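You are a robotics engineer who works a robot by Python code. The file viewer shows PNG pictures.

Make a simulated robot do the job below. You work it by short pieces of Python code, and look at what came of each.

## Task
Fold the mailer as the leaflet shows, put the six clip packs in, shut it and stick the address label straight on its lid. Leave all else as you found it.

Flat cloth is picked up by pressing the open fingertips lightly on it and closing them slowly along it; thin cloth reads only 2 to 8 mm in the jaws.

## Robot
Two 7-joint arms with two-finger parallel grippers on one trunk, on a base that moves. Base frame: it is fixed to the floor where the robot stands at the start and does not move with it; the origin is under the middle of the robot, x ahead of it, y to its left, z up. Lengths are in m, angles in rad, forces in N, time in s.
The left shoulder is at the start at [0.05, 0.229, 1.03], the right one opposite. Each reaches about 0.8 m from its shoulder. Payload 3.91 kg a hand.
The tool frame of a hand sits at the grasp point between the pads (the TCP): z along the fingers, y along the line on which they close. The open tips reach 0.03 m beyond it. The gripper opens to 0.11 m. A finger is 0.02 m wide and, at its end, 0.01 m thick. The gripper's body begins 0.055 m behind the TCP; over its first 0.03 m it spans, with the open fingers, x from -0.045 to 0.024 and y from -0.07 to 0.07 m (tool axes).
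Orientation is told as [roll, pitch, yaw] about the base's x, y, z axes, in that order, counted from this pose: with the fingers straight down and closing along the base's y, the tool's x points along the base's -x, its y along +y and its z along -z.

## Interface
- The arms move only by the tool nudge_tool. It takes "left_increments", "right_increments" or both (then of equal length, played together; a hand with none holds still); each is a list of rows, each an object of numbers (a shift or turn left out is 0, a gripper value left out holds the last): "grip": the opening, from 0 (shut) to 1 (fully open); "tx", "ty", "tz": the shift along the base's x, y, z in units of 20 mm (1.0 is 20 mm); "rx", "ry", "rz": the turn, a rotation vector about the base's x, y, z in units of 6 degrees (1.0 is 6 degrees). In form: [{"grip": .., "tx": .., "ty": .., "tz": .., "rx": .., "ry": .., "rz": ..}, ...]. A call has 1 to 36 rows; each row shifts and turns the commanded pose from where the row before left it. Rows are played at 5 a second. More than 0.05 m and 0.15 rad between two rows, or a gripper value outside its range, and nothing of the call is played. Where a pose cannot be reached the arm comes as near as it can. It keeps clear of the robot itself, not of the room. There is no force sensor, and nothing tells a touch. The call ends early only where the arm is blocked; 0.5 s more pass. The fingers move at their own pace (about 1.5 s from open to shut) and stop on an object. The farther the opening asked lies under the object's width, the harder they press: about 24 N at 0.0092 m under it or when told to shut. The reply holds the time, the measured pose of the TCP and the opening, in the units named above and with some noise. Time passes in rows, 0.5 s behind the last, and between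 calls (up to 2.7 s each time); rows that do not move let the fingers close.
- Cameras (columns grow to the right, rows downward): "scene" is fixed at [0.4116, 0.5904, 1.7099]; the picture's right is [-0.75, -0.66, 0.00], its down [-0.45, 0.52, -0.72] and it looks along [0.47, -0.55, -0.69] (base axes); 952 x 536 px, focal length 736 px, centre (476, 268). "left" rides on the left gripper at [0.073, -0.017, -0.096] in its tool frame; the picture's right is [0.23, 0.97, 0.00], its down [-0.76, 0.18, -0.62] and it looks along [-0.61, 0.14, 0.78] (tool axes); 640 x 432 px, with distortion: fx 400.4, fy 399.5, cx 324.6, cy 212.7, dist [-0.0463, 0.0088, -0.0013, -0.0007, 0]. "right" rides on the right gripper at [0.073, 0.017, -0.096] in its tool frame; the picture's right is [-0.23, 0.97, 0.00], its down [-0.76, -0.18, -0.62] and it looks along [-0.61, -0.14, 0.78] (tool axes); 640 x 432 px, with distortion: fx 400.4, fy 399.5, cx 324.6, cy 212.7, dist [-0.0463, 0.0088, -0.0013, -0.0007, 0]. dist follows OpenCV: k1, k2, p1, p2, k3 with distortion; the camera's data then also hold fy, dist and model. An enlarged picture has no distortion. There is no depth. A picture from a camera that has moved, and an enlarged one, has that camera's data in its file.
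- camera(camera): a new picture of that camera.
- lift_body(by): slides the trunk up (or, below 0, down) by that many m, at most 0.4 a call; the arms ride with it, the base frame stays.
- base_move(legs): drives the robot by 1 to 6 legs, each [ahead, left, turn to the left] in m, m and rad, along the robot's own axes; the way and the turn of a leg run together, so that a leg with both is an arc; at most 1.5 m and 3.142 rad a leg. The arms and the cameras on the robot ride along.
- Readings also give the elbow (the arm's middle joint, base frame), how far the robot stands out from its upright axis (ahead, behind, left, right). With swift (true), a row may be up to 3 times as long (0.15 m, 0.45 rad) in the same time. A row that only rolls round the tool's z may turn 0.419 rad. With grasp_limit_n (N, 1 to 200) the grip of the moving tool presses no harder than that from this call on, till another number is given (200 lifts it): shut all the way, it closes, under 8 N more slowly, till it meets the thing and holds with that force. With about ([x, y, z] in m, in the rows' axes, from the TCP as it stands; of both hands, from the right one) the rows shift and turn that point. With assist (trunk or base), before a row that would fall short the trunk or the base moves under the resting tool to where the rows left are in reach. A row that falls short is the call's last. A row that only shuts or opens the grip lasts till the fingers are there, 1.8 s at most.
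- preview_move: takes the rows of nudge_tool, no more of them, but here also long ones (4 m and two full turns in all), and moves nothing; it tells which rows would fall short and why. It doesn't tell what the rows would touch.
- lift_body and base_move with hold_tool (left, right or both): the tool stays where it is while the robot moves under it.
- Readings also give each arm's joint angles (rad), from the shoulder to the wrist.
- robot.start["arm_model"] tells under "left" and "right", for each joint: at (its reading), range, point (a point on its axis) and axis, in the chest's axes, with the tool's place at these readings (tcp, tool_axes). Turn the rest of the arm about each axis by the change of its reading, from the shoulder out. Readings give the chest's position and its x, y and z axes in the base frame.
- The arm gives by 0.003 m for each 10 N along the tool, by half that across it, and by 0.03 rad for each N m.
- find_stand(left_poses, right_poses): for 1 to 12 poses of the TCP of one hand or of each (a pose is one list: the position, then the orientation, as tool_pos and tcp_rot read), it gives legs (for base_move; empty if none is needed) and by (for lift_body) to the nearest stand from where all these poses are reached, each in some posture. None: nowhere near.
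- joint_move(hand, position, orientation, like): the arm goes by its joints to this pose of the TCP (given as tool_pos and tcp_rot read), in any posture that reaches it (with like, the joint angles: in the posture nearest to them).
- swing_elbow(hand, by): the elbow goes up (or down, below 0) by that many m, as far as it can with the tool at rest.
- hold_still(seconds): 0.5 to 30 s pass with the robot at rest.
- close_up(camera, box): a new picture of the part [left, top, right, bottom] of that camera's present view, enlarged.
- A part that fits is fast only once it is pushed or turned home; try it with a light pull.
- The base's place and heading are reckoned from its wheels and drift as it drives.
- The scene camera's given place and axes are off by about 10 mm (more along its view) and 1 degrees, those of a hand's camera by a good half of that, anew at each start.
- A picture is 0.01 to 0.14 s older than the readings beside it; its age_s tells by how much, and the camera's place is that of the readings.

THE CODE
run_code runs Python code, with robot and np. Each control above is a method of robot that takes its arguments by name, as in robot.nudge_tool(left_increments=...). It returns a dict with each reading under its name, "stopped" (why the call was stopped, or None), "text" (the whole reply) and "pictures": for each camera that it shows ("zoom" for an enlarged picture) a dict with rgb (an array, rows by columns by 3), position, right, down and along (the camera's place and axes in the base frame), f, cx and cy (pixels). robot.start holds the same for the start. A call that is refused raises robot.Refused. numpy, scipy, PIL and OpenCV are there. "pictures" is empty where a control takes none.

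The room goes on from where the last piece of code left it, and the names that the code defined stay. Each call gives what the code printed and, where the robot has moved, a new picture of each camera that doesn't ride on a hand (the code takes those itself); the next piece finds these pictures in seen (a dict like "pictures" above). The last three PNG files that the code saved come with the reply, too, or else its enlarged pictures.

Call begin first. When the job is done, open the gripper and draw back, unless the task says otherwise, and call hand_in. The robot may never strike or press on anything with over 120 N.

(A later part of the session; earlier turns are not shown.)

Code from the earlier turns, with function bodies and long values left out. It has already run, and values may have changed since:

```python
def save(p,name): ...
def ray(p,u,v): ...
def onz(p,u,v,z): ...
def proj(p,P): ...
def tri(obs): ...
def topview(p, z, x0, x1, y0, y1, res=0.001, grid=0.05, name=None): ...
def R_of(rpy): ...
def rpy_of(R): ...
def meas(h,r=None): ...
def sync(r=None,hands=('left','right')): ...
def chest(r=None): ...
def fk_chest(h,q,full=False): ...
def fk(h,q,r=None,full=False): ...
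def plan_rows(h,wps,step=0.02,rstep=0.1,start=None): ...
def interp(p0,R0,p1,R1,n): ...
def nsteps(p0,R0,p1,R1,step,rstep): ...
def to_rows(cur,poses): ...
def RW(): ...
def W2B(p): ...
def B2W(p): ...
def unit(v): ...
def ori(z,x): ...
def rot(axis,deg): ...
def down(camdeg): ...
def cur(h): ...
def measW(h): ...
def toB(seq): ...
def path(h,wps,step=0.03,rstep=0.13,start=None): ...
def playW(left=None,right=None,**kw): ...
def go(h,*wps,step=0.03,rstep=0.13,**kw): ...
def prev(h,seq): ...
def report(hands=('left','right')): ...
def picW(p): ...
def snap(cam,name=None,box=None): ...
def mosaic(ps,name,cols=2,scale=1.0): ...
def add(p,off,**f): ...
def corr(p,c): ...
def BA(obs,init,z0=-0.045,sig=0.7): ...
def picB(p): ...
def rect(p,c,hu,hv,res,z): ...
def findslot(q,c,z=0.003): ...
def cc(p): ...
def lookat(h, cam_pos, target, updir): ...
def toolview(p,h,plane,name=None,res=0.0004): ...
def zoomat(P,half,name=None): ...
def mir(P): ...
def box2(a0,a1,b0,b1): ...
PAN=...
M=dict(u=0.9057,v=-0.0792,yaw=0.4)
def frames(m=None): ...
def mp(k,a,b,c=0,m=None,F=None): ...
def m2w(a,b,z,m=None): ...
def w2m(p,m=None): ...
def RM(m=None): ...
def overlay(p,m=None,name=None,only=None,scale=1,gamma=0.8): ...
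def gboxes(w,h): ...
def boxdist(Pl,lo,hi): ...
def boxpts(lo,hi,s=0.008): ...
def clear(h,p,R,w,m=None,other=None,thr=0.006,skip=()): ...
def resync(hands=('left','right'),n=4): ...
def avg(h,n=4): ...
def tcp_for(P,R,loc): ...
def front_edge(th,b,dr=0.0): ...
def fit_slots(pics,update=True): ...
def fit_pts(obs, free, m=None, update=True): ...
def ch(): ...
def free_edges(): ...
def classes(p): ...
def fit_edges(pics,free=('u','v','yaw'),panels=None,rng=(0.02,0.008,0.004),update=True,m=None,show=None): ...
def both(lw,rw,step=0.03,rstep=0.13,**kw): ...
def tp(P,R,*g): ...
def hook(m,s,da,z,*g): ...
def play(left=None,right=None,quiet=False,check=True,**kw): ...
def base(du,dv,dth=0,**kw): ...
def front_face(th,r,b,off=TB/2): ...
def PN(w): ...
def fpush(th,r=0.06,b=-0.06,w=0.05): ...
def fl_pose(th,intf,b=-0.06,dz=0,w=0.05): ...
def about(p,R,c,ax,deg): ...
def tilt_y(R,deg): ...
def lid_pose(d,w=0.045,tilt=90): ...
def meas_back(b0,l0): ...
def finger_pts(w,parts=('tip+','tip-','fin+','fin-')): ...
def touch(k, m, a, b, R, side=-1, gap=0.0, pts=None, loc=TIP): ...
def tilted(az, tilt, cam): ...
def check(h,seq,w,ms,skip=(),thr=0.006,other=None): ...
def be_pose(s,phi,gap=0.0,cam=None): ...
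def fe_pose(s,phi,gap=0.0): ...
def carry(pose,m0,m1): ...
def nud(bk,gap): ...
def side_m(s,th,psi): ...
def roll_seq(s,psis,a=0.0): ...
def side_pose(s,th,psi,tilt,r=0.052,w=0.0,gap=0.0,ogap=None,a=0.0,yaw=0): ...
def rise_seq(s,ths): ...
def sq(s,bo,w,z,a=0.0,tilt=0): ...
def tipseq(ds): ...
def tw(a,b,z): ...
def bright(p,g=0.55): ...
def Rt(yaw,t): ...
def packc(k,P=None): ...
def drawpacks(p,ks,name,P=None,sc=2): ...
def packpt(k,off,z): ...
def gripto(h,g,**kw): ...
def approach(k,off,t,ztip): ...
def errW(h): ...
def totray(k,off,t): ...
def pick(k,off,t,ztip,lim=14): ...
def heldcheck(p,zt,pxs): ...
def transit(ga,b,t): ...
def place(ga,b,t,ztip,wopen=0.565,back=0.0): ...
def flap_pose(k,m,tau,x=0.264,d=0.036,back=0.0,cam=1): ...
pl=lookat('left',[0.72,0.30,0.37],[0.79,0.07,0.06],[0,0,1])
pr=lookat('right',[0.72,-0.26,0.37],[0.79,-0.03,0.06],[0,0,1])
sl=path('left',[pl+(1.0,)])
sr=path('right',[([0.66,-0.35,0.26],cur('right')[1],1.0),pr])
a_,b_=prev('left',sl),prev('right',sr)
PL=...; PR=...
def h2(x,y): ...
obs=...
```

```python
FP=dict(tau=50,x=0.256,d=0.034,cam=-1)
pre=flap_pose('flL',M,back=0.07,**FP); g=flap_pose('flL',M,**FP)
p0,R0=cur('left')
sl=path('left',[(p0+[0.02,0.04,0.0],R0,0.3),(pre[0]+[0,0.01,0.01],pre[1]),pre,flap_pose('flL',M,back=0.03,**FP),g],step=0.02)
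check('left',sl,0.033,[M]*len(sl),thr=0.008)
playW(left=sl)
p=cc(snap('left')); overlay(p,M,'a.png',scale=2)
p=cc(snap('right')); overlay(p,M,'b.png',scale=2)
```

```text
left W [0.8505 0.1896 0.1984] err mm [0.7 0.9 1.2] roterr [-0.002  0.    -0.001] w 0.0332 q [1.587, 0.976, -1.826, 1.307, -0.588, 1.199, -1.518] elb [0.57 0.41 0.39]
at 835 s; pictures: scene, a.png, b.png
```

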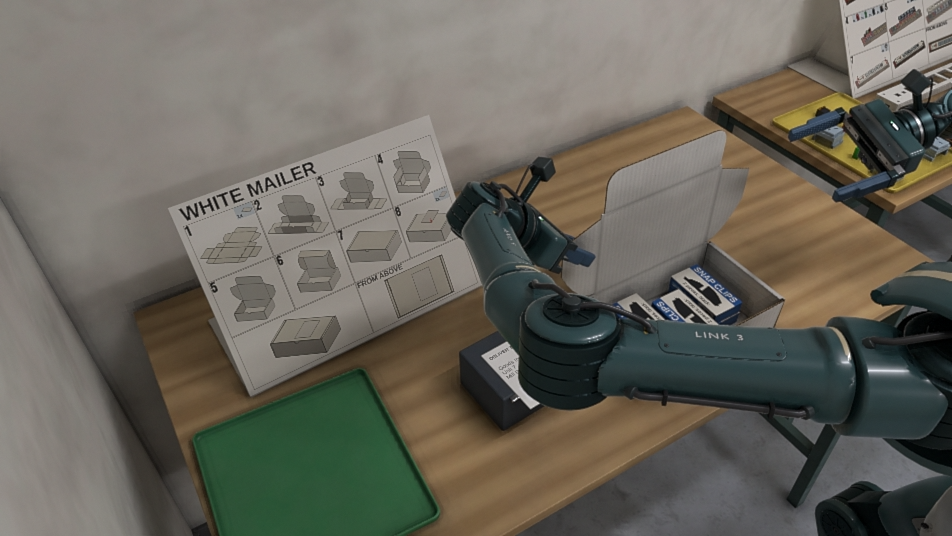

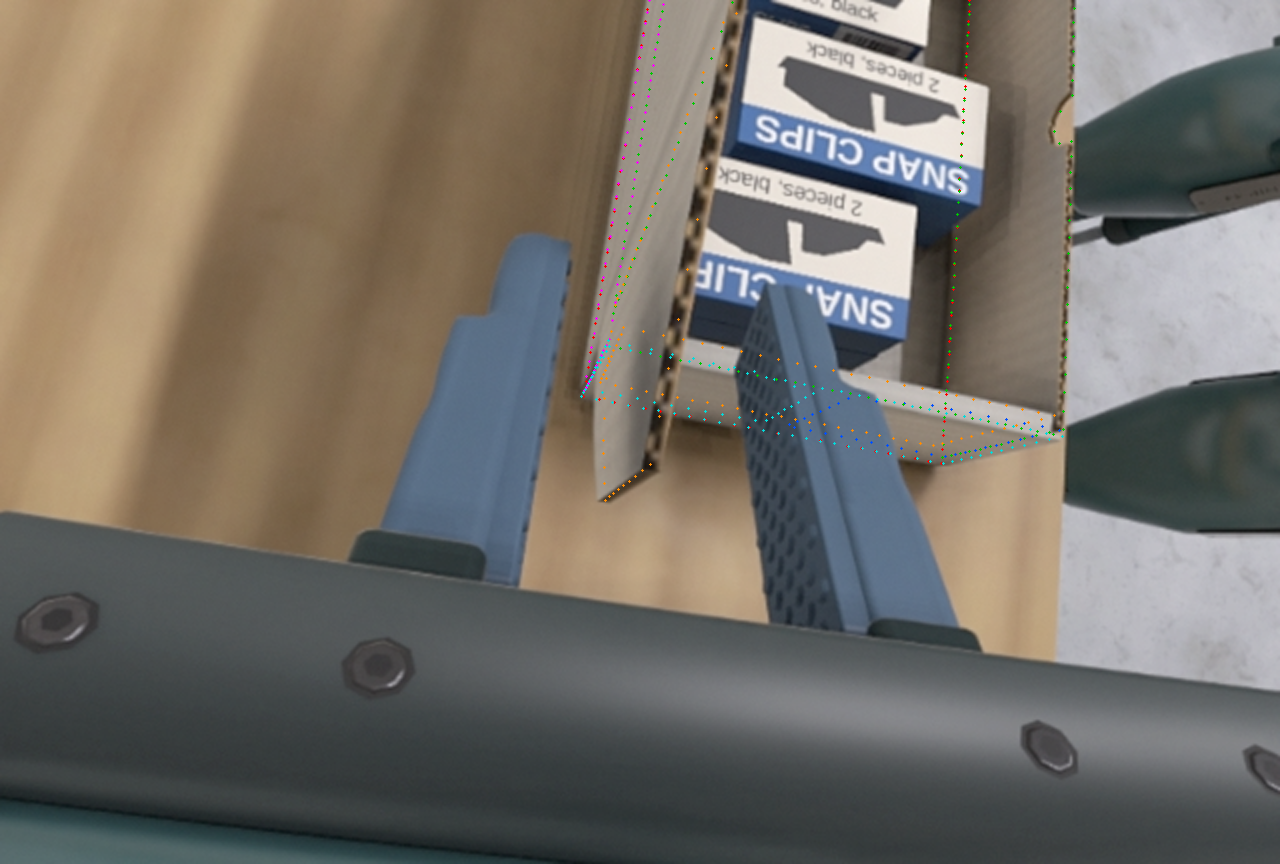

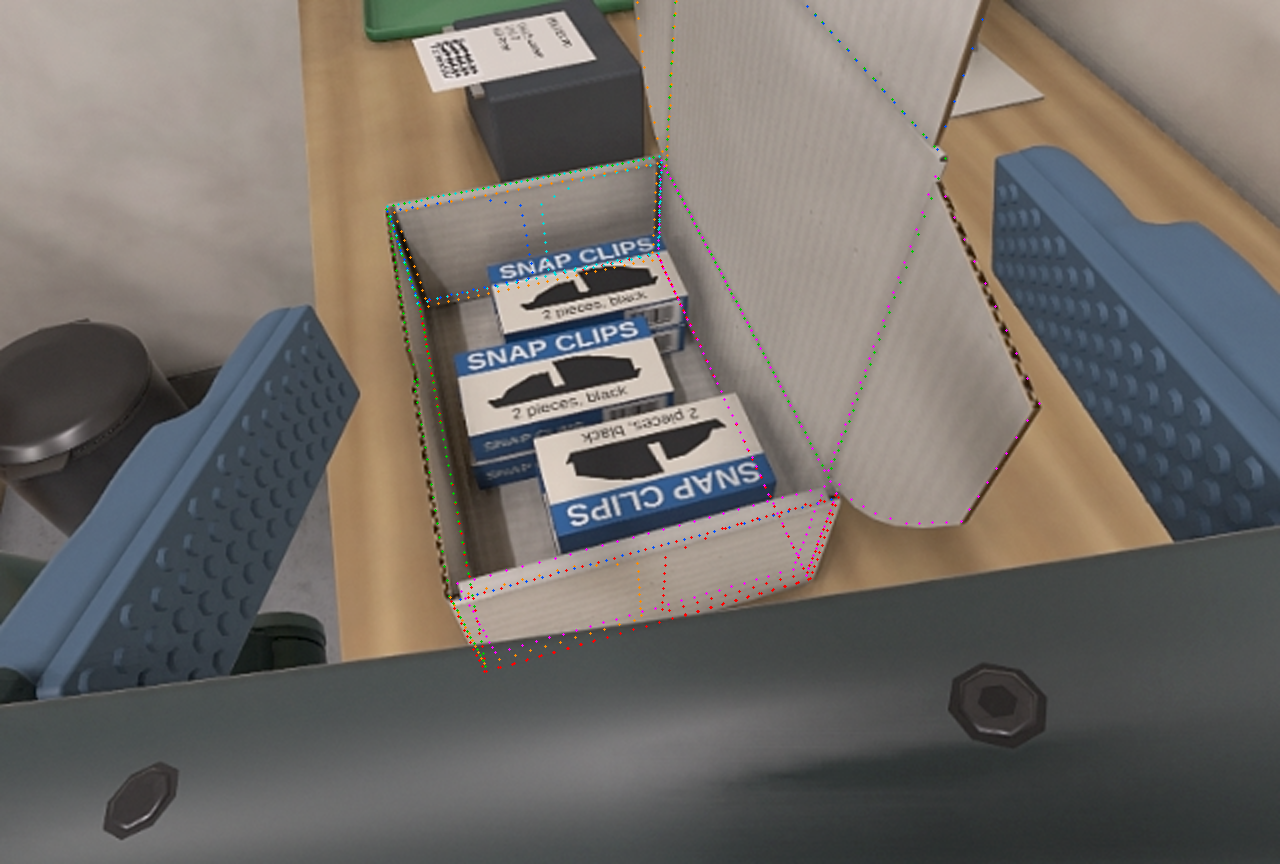

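```python
gripto('left',0.0,grasp_limit_n=15)
seq=[flap_pose('flL',dict(M,flL=a),**FP) for a in np.arange(4,61,4)]
playW(left=seq)
M['flL']=60
p=cc(snap('left')); overlay(p,M,'a.png',scale=2)
p=cc(snap('right')); overlay(p,M,'b.png',scale=2)
```

```text
left W [0.8506 0.1902 0.1984] err mm [0.9 1.5 1.2] roterr [-0.001 -0.004  0.002] w 0.0021 q [1.587, 0.977, -1.824, 1.309, -0.59, 1.197, -1.518] elb [0.57 0.41 0.39]
left W [0.8018 0.1604 0.1999] err mm [1.1 0.5 0.9] roterr [-0.006 -0.01  -0.004] w 0.0021 q [1.785, 1.269, -2.061, 2.194, -2.244, 0.56, 0.77] elb [0.49 0.45 0.41]
at 841 s; pictures: scene, a.png, b.png
```

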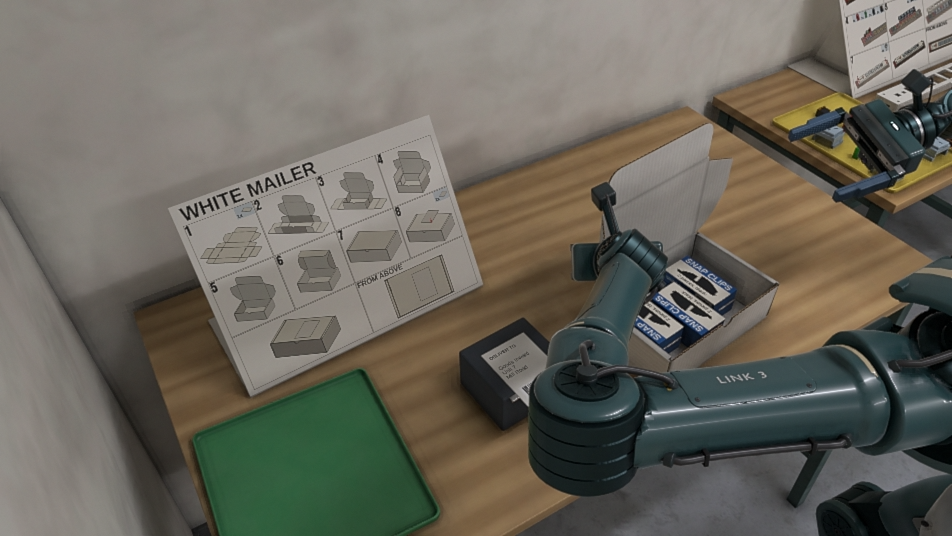

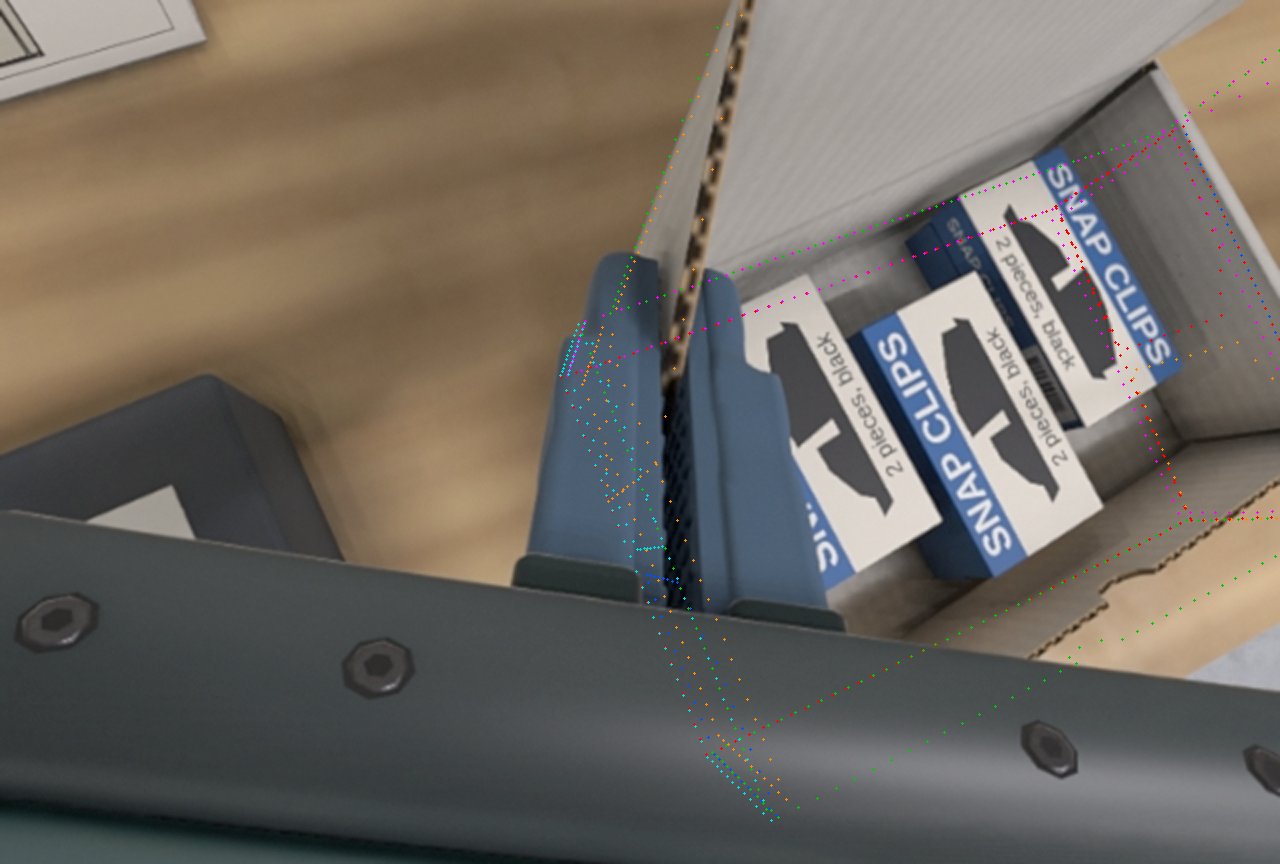

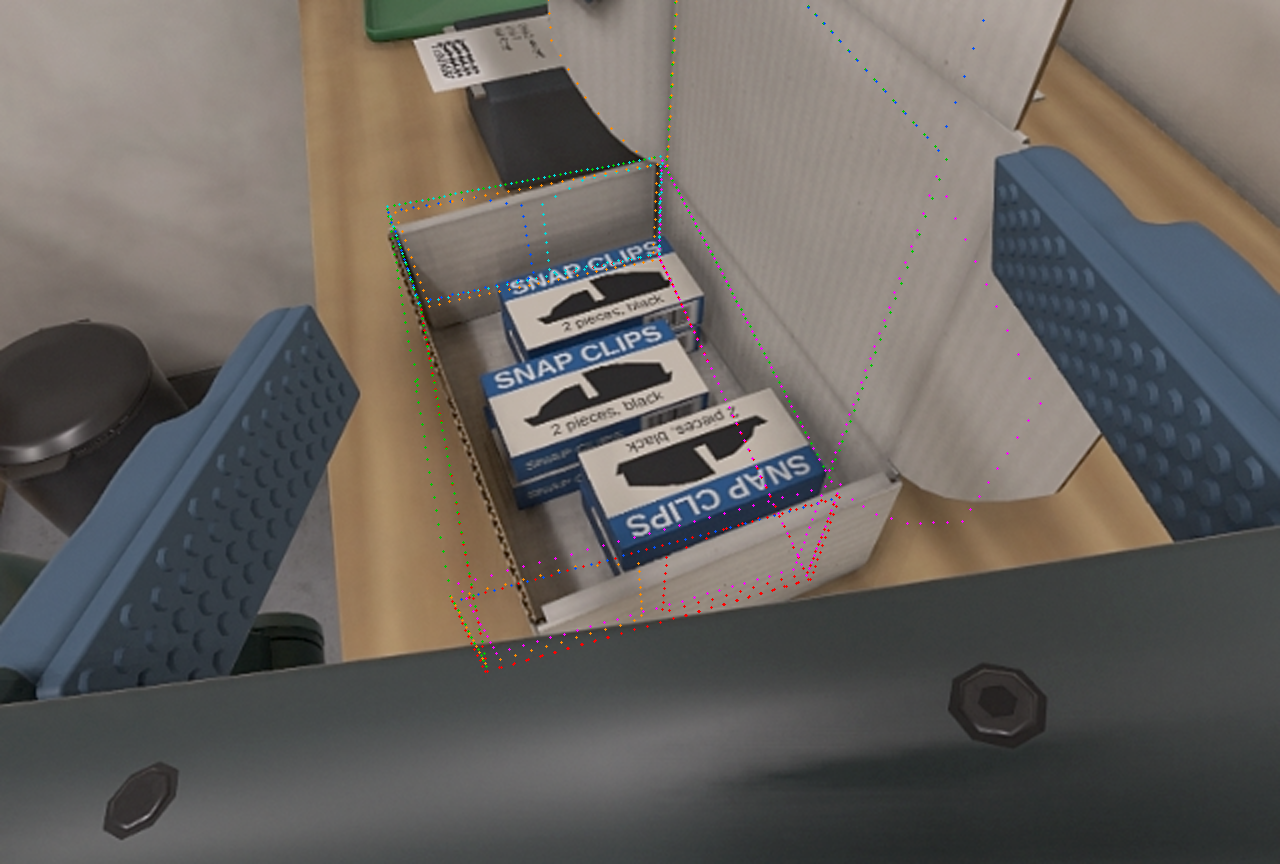

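```python
PR=p; PL=cc(snap('left'))
obs=[(PR,'flR',0.222,-0.18,0,*h2(1058,492)),(PR,'lid',0.3085,-0.1145,0,*h2(1024,136)),
(PR,'outR',-0.0805,-0.2008,-0.0015,*h2(537,630)),(PR,'outL',-0.0805,0.2008,-0.0015,*h2(389,230)),(PR,'outR',0.0805,-0.2008,-0.0015,*h2(902,483)),(PL,'outR',0.0805,-0.2008,-0.0015,*h2(1158,62)),
(PR,'flL',0.222,0.18,0,*h2(548,25))]
M['z']=0.0
m=fit_pts(obs,('u','v','yaw','lid','flL','z'),update=False)
m=fit_pts(obs,('u','v','yaw','lid','flL'),update=False)
overlay(PR,m,'b.png',scale=2); overlay(PL,m,'a.png',scale=2)
print(mp('flL',0.256,0.113,m=m),mp('flL',0.256,0.113))
```

```text
{'u': 0.7776, 'v': 0.007, 'yaw': 7.7829, 'lid': -0.6277, 'flL': 42.5407, 'z': 0.0018} res mm [-0.9 -1.2  0.3  0.4  0.2  0.3 -3.3 -1.4 -0.4 -1.   0.6 -1.1  2.9  3.3]
{'u': 0.7777, 'v': 0.0076, 'yaw': 7.8343, 'lid': -1.2639, 'flL': 42.4466} res mm [-1.3 -1.1  0.8  1.4  0.5  0.5 -2.9 -0.1 -1.  -0.6 -1.8  0.2  3.7  4.2]
[0.8466 0.1312 0.1779] [0.8495 0.1317 0.1779]
at 841 s; pictures: b.png, a.png
```

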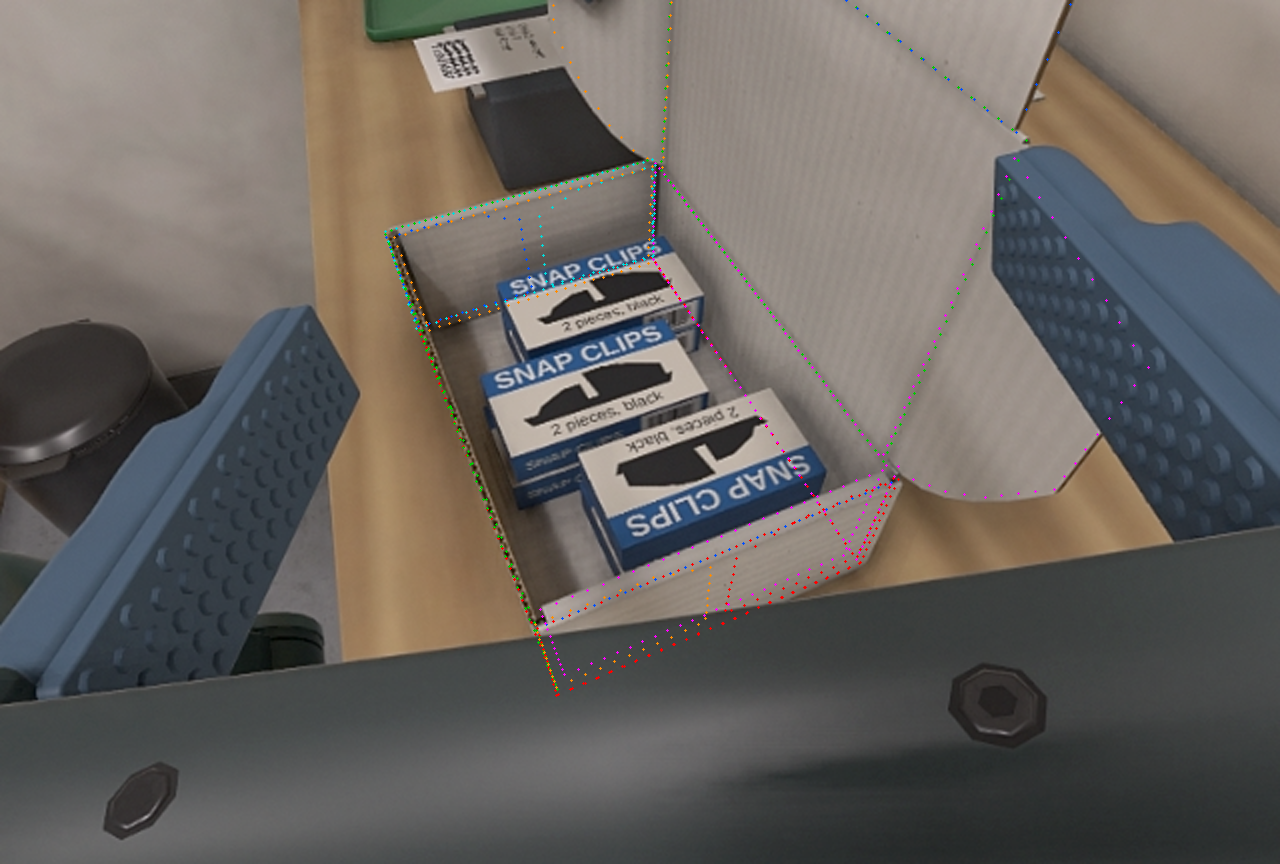

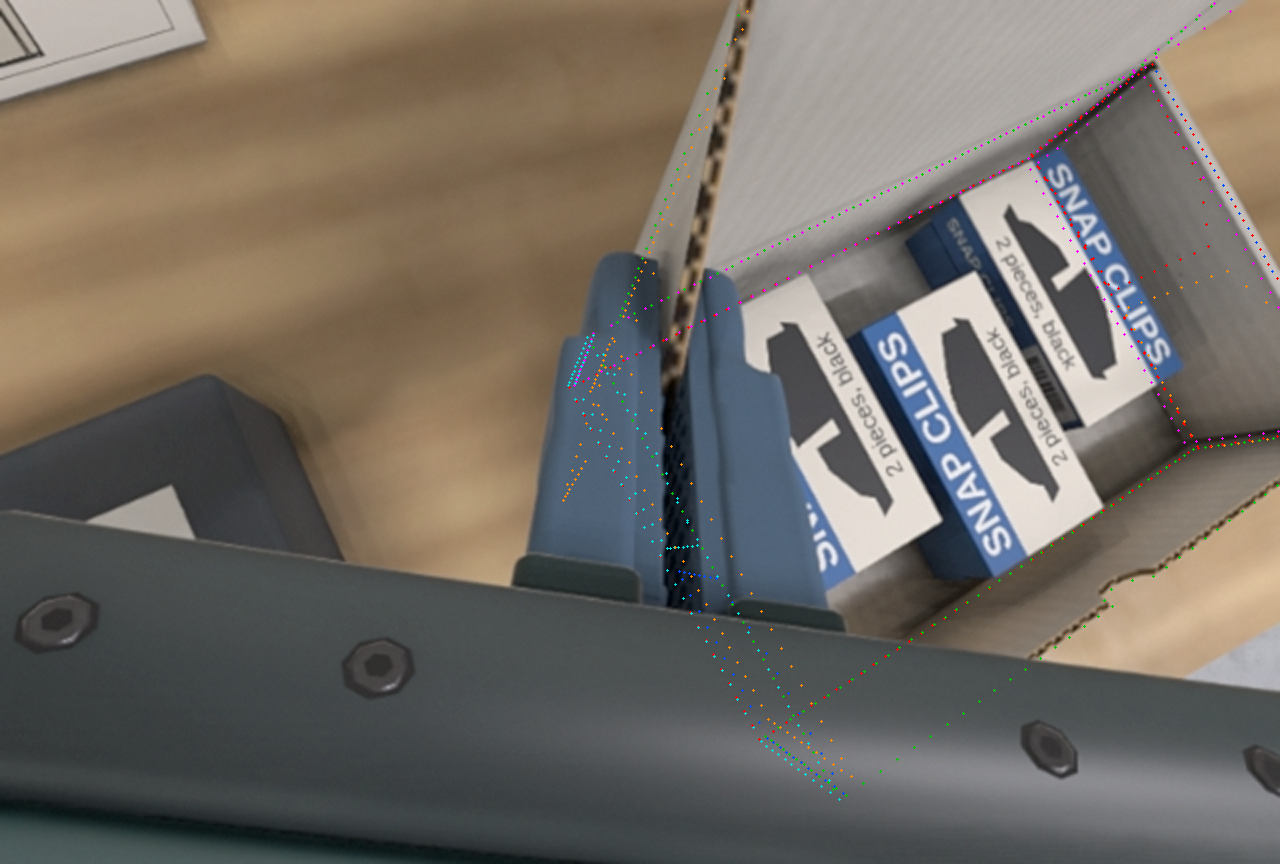

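```python
M0=dict(M)
def yawed(m,c,dy,**kw):
    R=rot([0,0,1],dy); q=np.array([c[0],c[1],0])+R@[m['u']-c[0],m['v']-c[1],0]
    return dict(m,u=q[0],v=q[1],yaw=m['yaw']+dy,**kw)
CL=mp('flL',0.256,0.113,m=M0)
M1=yawed(M0,CL,7.0,flL=53)
print(M1['u'],M1['v'],mp('flR',0.256,-0.147,m=M1),mp('flR',0.256,-0.147,m=m))
pre=flap_pose('flR',M1,back=0.07,**FP); g=flap_pose('flR',M1,**FP)
p0,R0=cur('right')
sr=path('right',[(p0+[0.02,-0.04,0.0],R0,0.3),(pre[0]+[0,-0.01,0.01],pre[1]),pre,flap_pose('flR',M1,back=0.03,**FP),g],step=0.02)
check('right',sr,0.033,[M1]*len(sr),thr=0.008)
playW(right=sr)
p=cc(snap('right')); overlay(p,M1,'b.png',scale=2)
```

```text
0.7800520592270086 0.008751291451973328 [ 0.883  -0.1261  0.1779] [ 0.8821 -0.1264  0.1779]
right W [ 0.8854 -0.1476  0.1985] err mm [-1.3  1.2  1.3] roterr [-0.     0.003 -0.   ] w 0.0326 q [1.227, 0.527, -1.152, 1.169, -1.124, 1.33, -1.18] elb [ 0.65 -0.44  0.3 ]
at 844 s; pictures: scene, b.png
```

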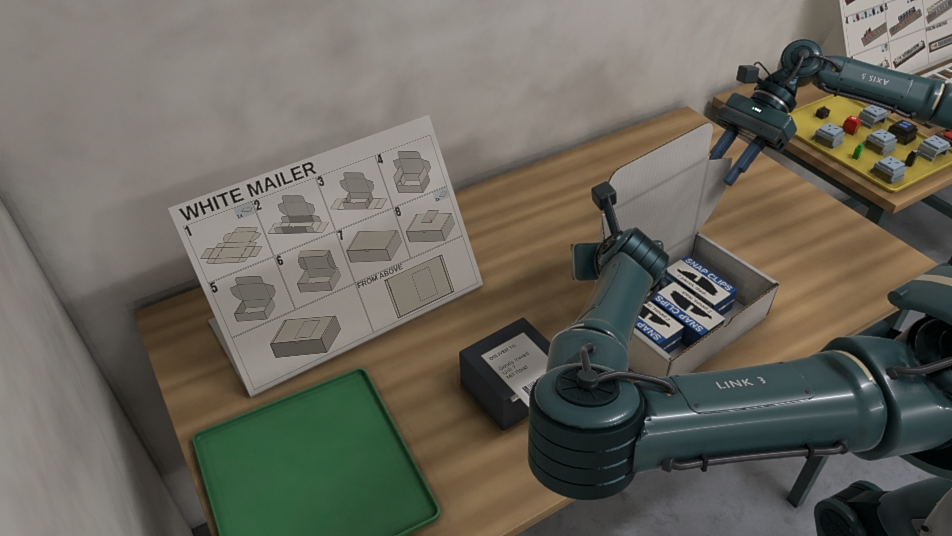

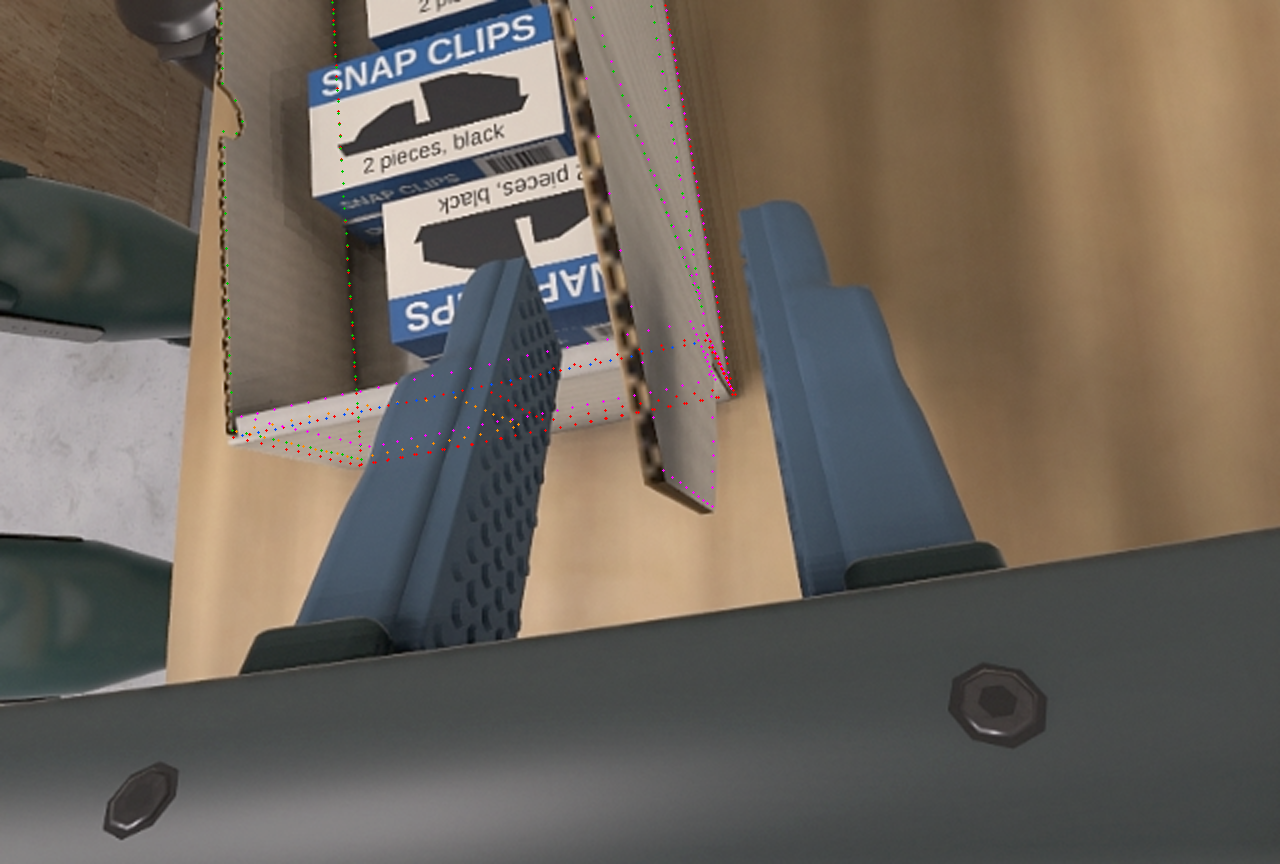

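```python
gripto('right',0.0,grasp_limit_n=8)
seq=[flap_pose('flR',yawed(M0,CL,dy),**FP) for dy in np.linspace(7,0,7)[1:]]
playW(right=seq)
seq=[flap_pose('flL',dict(M0,flL=a),**FP) for a in np.arange(64,101,4)]
playW(left=seq)
M.update(M0); M['flL']=100
p=cc(snap('left')); overlay(p,M,'a.png',scale=2)
p=cc(snap('right')); overlay(p,M,'b.png',scale=2)
```

```text
right W [ 0.8858 -0.1479  0.1987] err mm [-0.9  0.8  1.5] roterr [ 0.001 -0.003 -0.001] w 0.0027 q [1.225, 0.531, -1.152, 1.173, -1.127, 1.326, -1.18] elb [ 0.64 -0.44  0.3 ]
right W [ 0.852  -0.1513  0.1986] err mm [-0.2 -0.1  1.4] roterr [ 0.005 -0.008 -0.001] w 0.0027 q [1.189, 0.693, -1.19, 1.477, -1.157, 1.133, -0.976] elb [ 0.62 -0.48  0.3 ]
left W [0.7951 0.1218 0.1996] err mm [0.9 0.4 0.3] roterr [-0.003 -0.006  0.001] w 0.0021 q [1.663, 0.855, -1.883, 2.293, -2.534, 1.459, 1.766] elb [0.6  0.39 0.39]
at 850 s; pictures: scene, a.png, b.png
```

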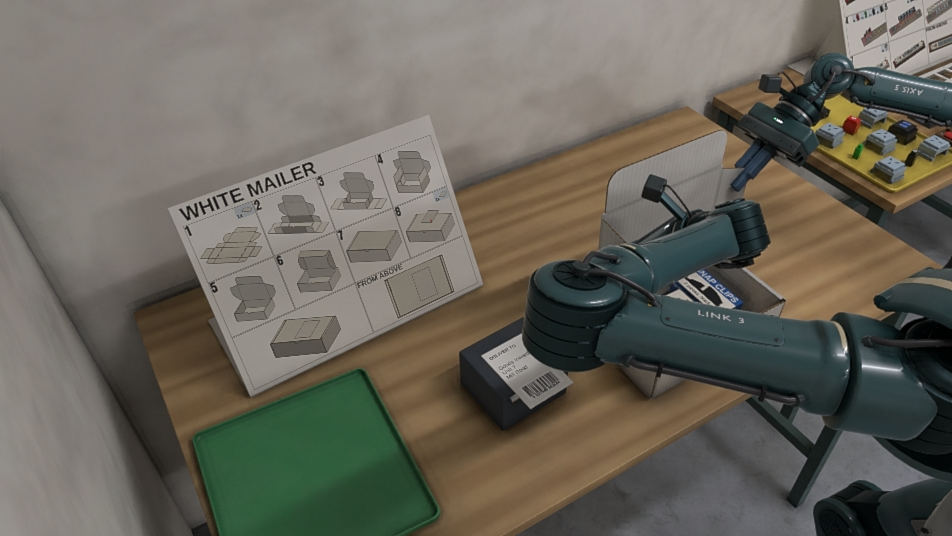

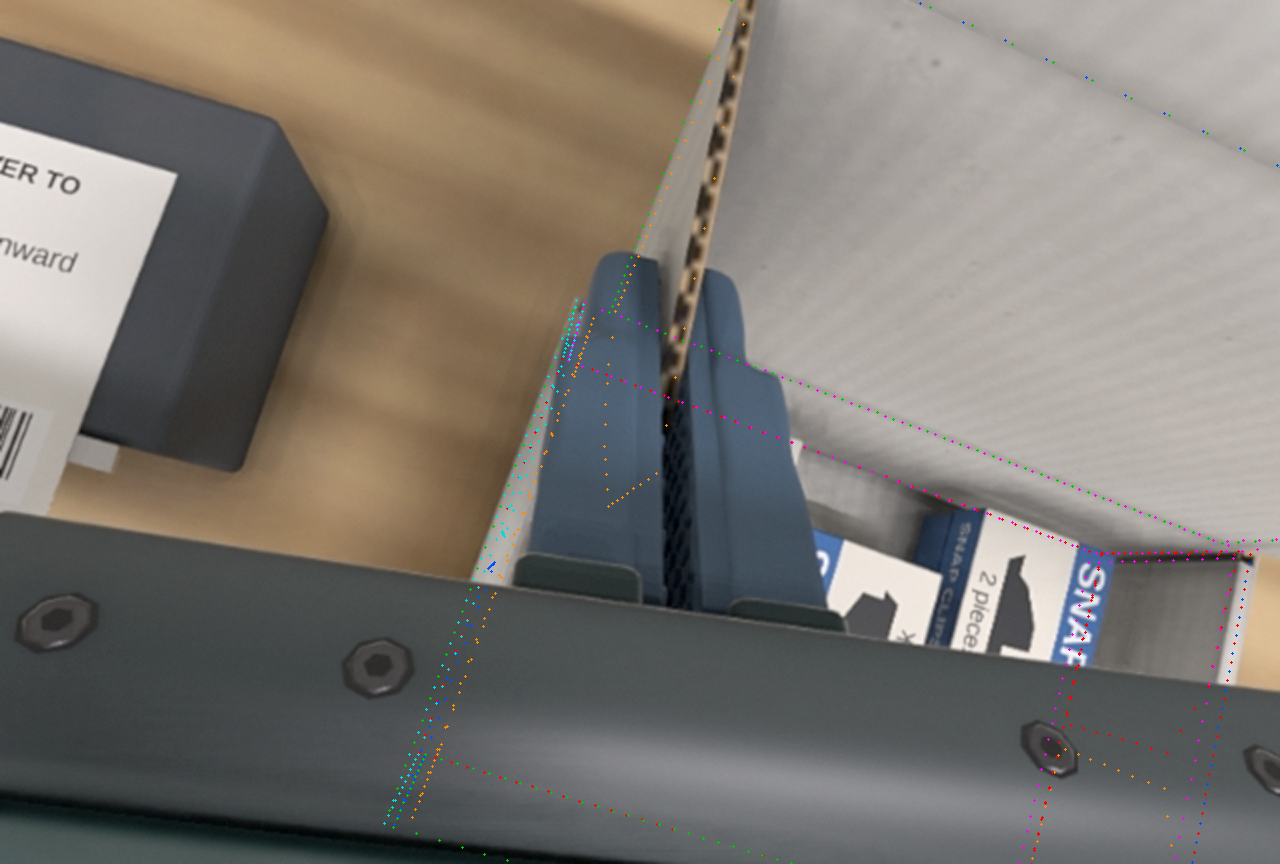

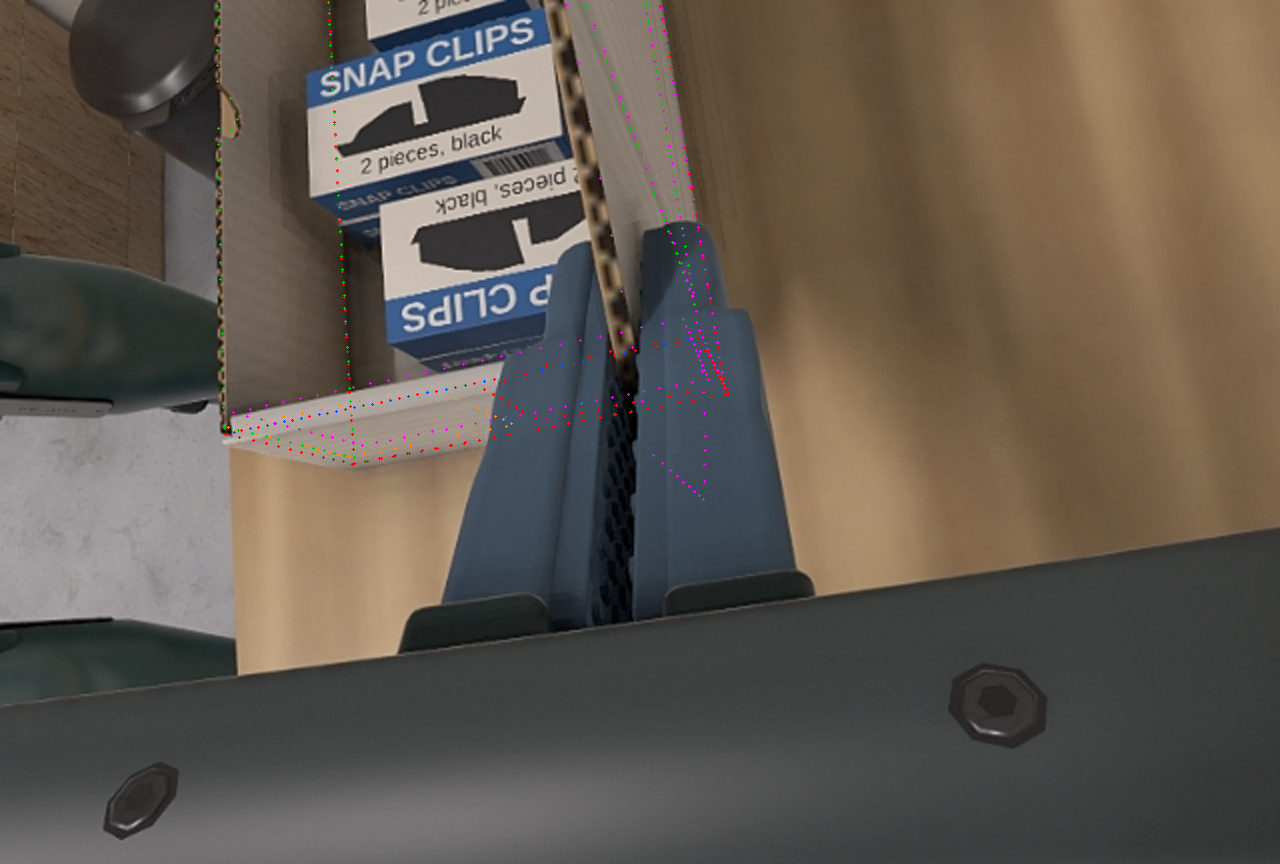

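```python
ms=[dict(M0,flL=a) for a in [104,108,112,116,120,124,127,129.5,131,131]]
seq=[flap_pose('flL',m,**FP) for m in ms]
check('left',seq,0.003,ms,skip=('flL',),thr=0.010,other=cur('right')+(0.003,))
playW(left=seq)
M['flL']=131
p=cc(snap('left')); overlay(p,M,'a.png',scale=2)
seq=[flap_pose('flL',dict(M0,flL=a),**FP) for a in np.linspace(127,88,10)]
playW(left=seq)
gripto('left',0.3)
M['flL']=88
p=cc(snap('left')); overlay(p,M,'b.png',scale=2); PL=p
```

```text
left W [0.8067 0.0956 0.2   ] err mm [-0.8  1.6  1.2] roterr [-0.005 -0.005  0.001] w 0.0021 q [1.681, 0.473, -1.876, 1.995, -2.239, 1.843, 2.22] elb [0.67 0.29 0.41]
left W [0.7935 0.133  0.2002] err mm [ 0.3 -0.3  0.9] roterr [-0.002 -0.005 -0.003] w 0.0021 q [1.808, 0.988, -2.061, 2.325, -2.571, 1.161, 1.62] elb [0.56 0.41 0.42]
left W [0.7924 0.1352 0.2001] err mm [-0.9  1.9  0.8] roterr [-0.002 -0.005 -0.001] w 0.0326 q [1.806, 0.993, -2.063, 2.328, -2.576, 1.159, 1.62] elb [0.56 0.41 0.42]
at 856 s; pictures: scene, a.png, b.png
```

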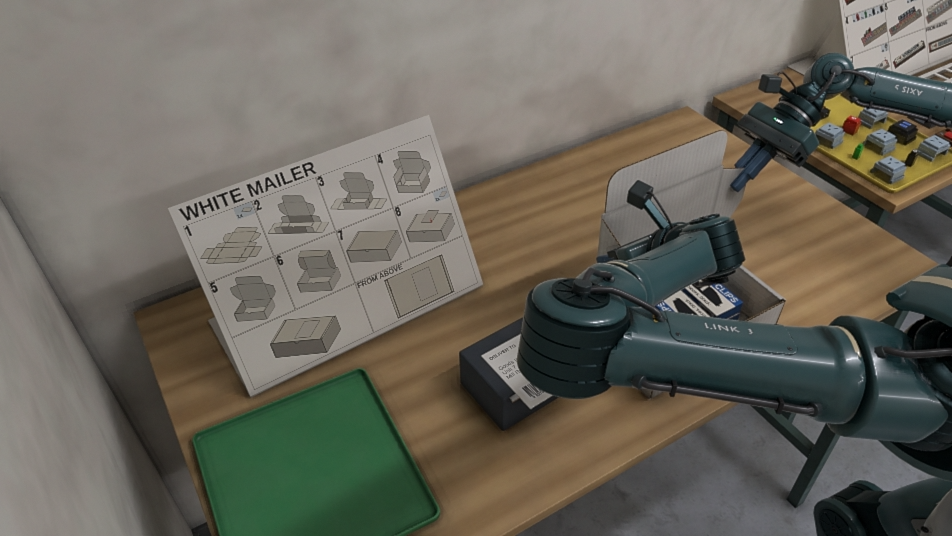

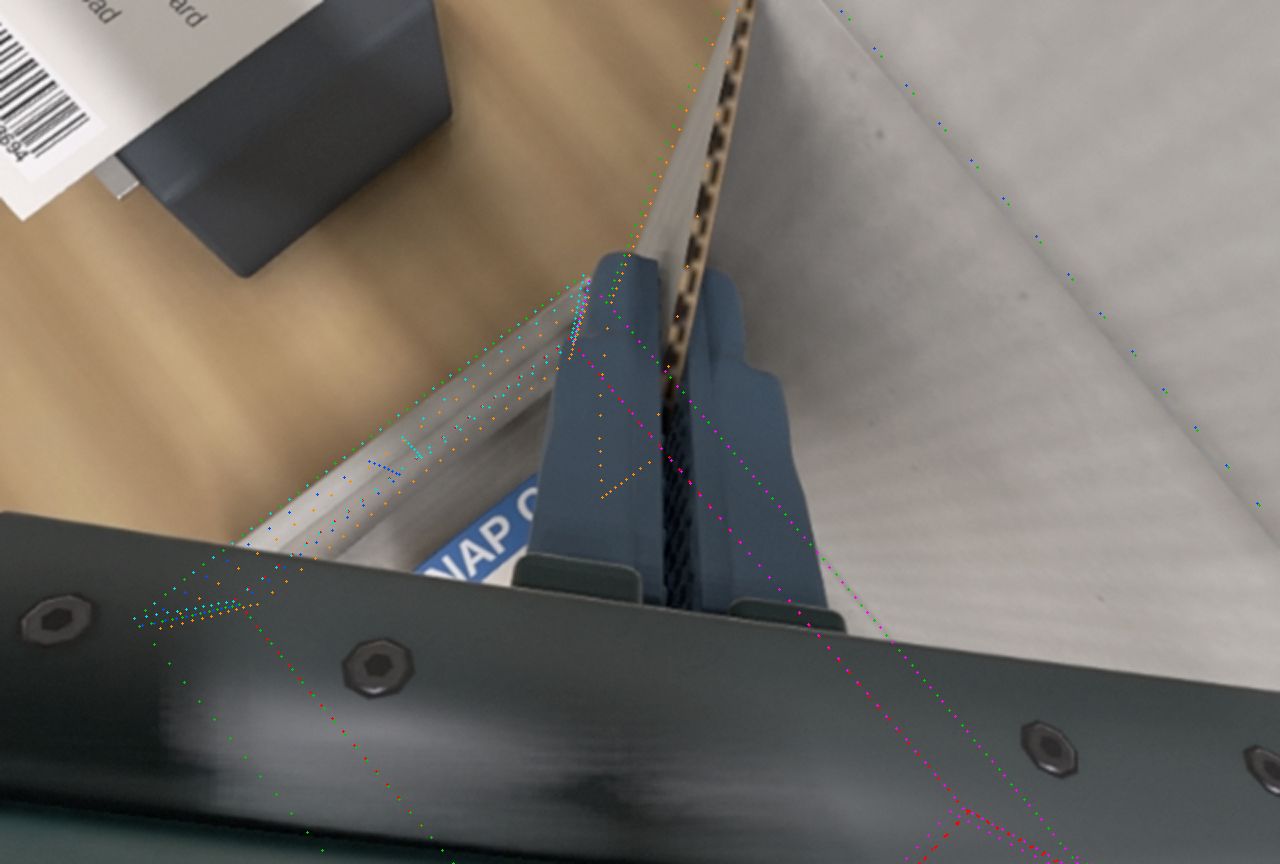

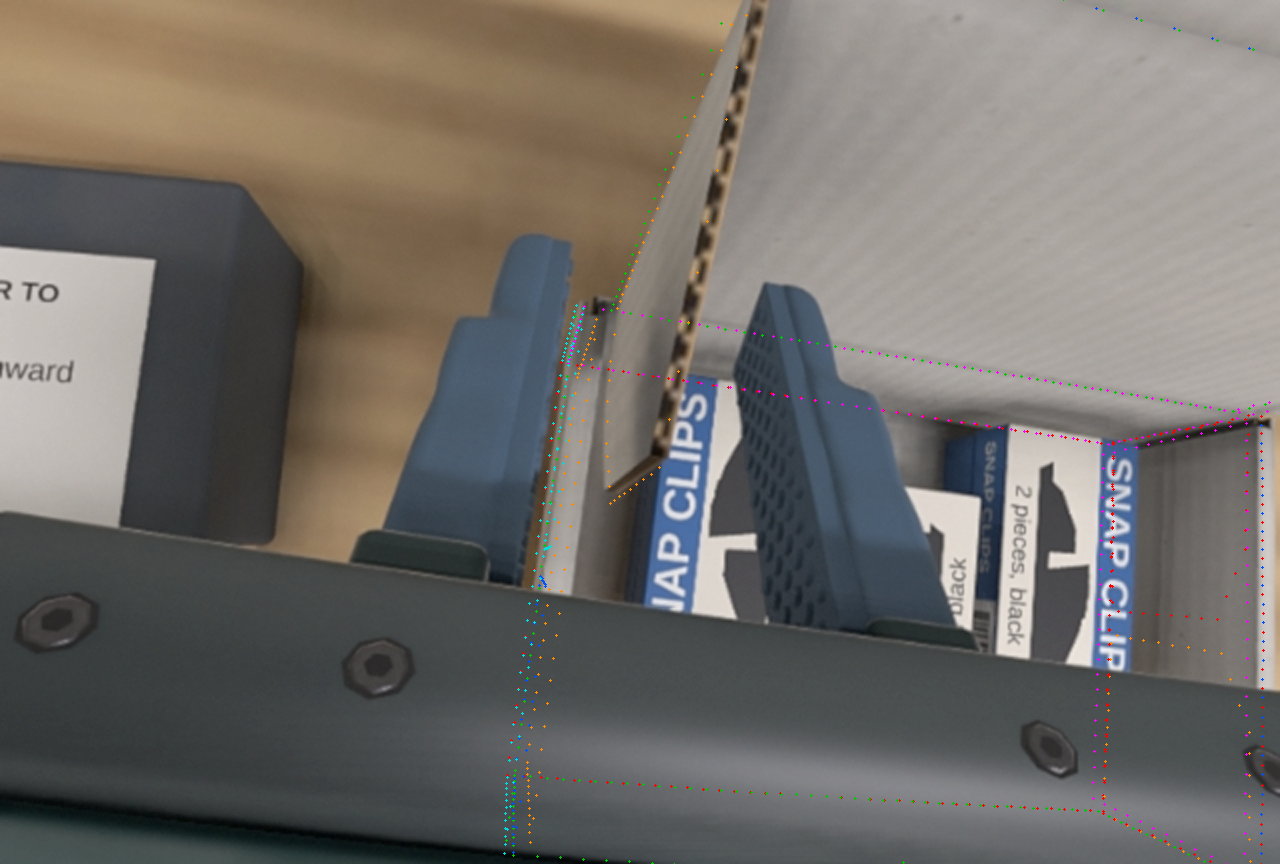

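```python
gripto('left',0.0,grasp_limit_n=8)
playW(left=[flap_pose('flL',dict(M0,flL=a),**FP) for a in [84,80,76,74]])
M['flL']=74
gripto('right',0.0,grasp_limit_n=15)
ms=[dict(M,flR=a) for a in list(np.arange(4,125,4))+[127,129.5,131,131]]
seq=[flap_pose('flR',m,**FP) for m in ms]
check('right',seq,0.003,ms,skip=('flR',),thr=0.010,other=cur('left')+(0.003,))
print(prev('right',seq))
playW(right=seq[:20])
M['flR']=80
p=cc(snap('left')); overlay(p,M,'a.png',scale=2)
p=cc(snap('right')); overlay(p,M,'b.png',scale=2)
```

```text
left W [0.7934 0.1339 0.1993] err mm [0.1 0.6 0. ] roterr [-0.001 -0.002 -0.002] w 0.0025 q [1.806, 0.99, -2.059, 2.327, -2.566, 1.162, 1.616] elb [0.56 0.41 0.42]
left W [0.7969 0.1482 0.1985] err mm [ 1.6  1.1 -0.7] roterr [ 0.    -0.002 -0.002] w 0.0027 q [1.881, 1.148, -2.14, 2.297, -2.506, 0.836, 1.295] elb [0.52 0.44 0.42]
right W [ 0.853  -0.1502  0.2002] err mm [0.8 1.  3. ] roterr [ 0.005 -0.006 -0.001] w 0.0024 q [1.189, 0.689, -1.183, 1.475, -1.162, 1.14, -0.97] elb [ 0.62 -0.48  0.29]
every row is in reach
right W [ 0.7966 -0.1047  0.2001] err mm [ 0.8 -0.2  0.8] roterr [ 0.002 -0.01  -0.005] w 0.0024 q [1.133, 0.494, -1.346, 2.152, -2.721, 1.587, 1.311] elb [ 0.64 -0.42  0.27]
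at 864 s; pictures: scene, a.png, b.png
```

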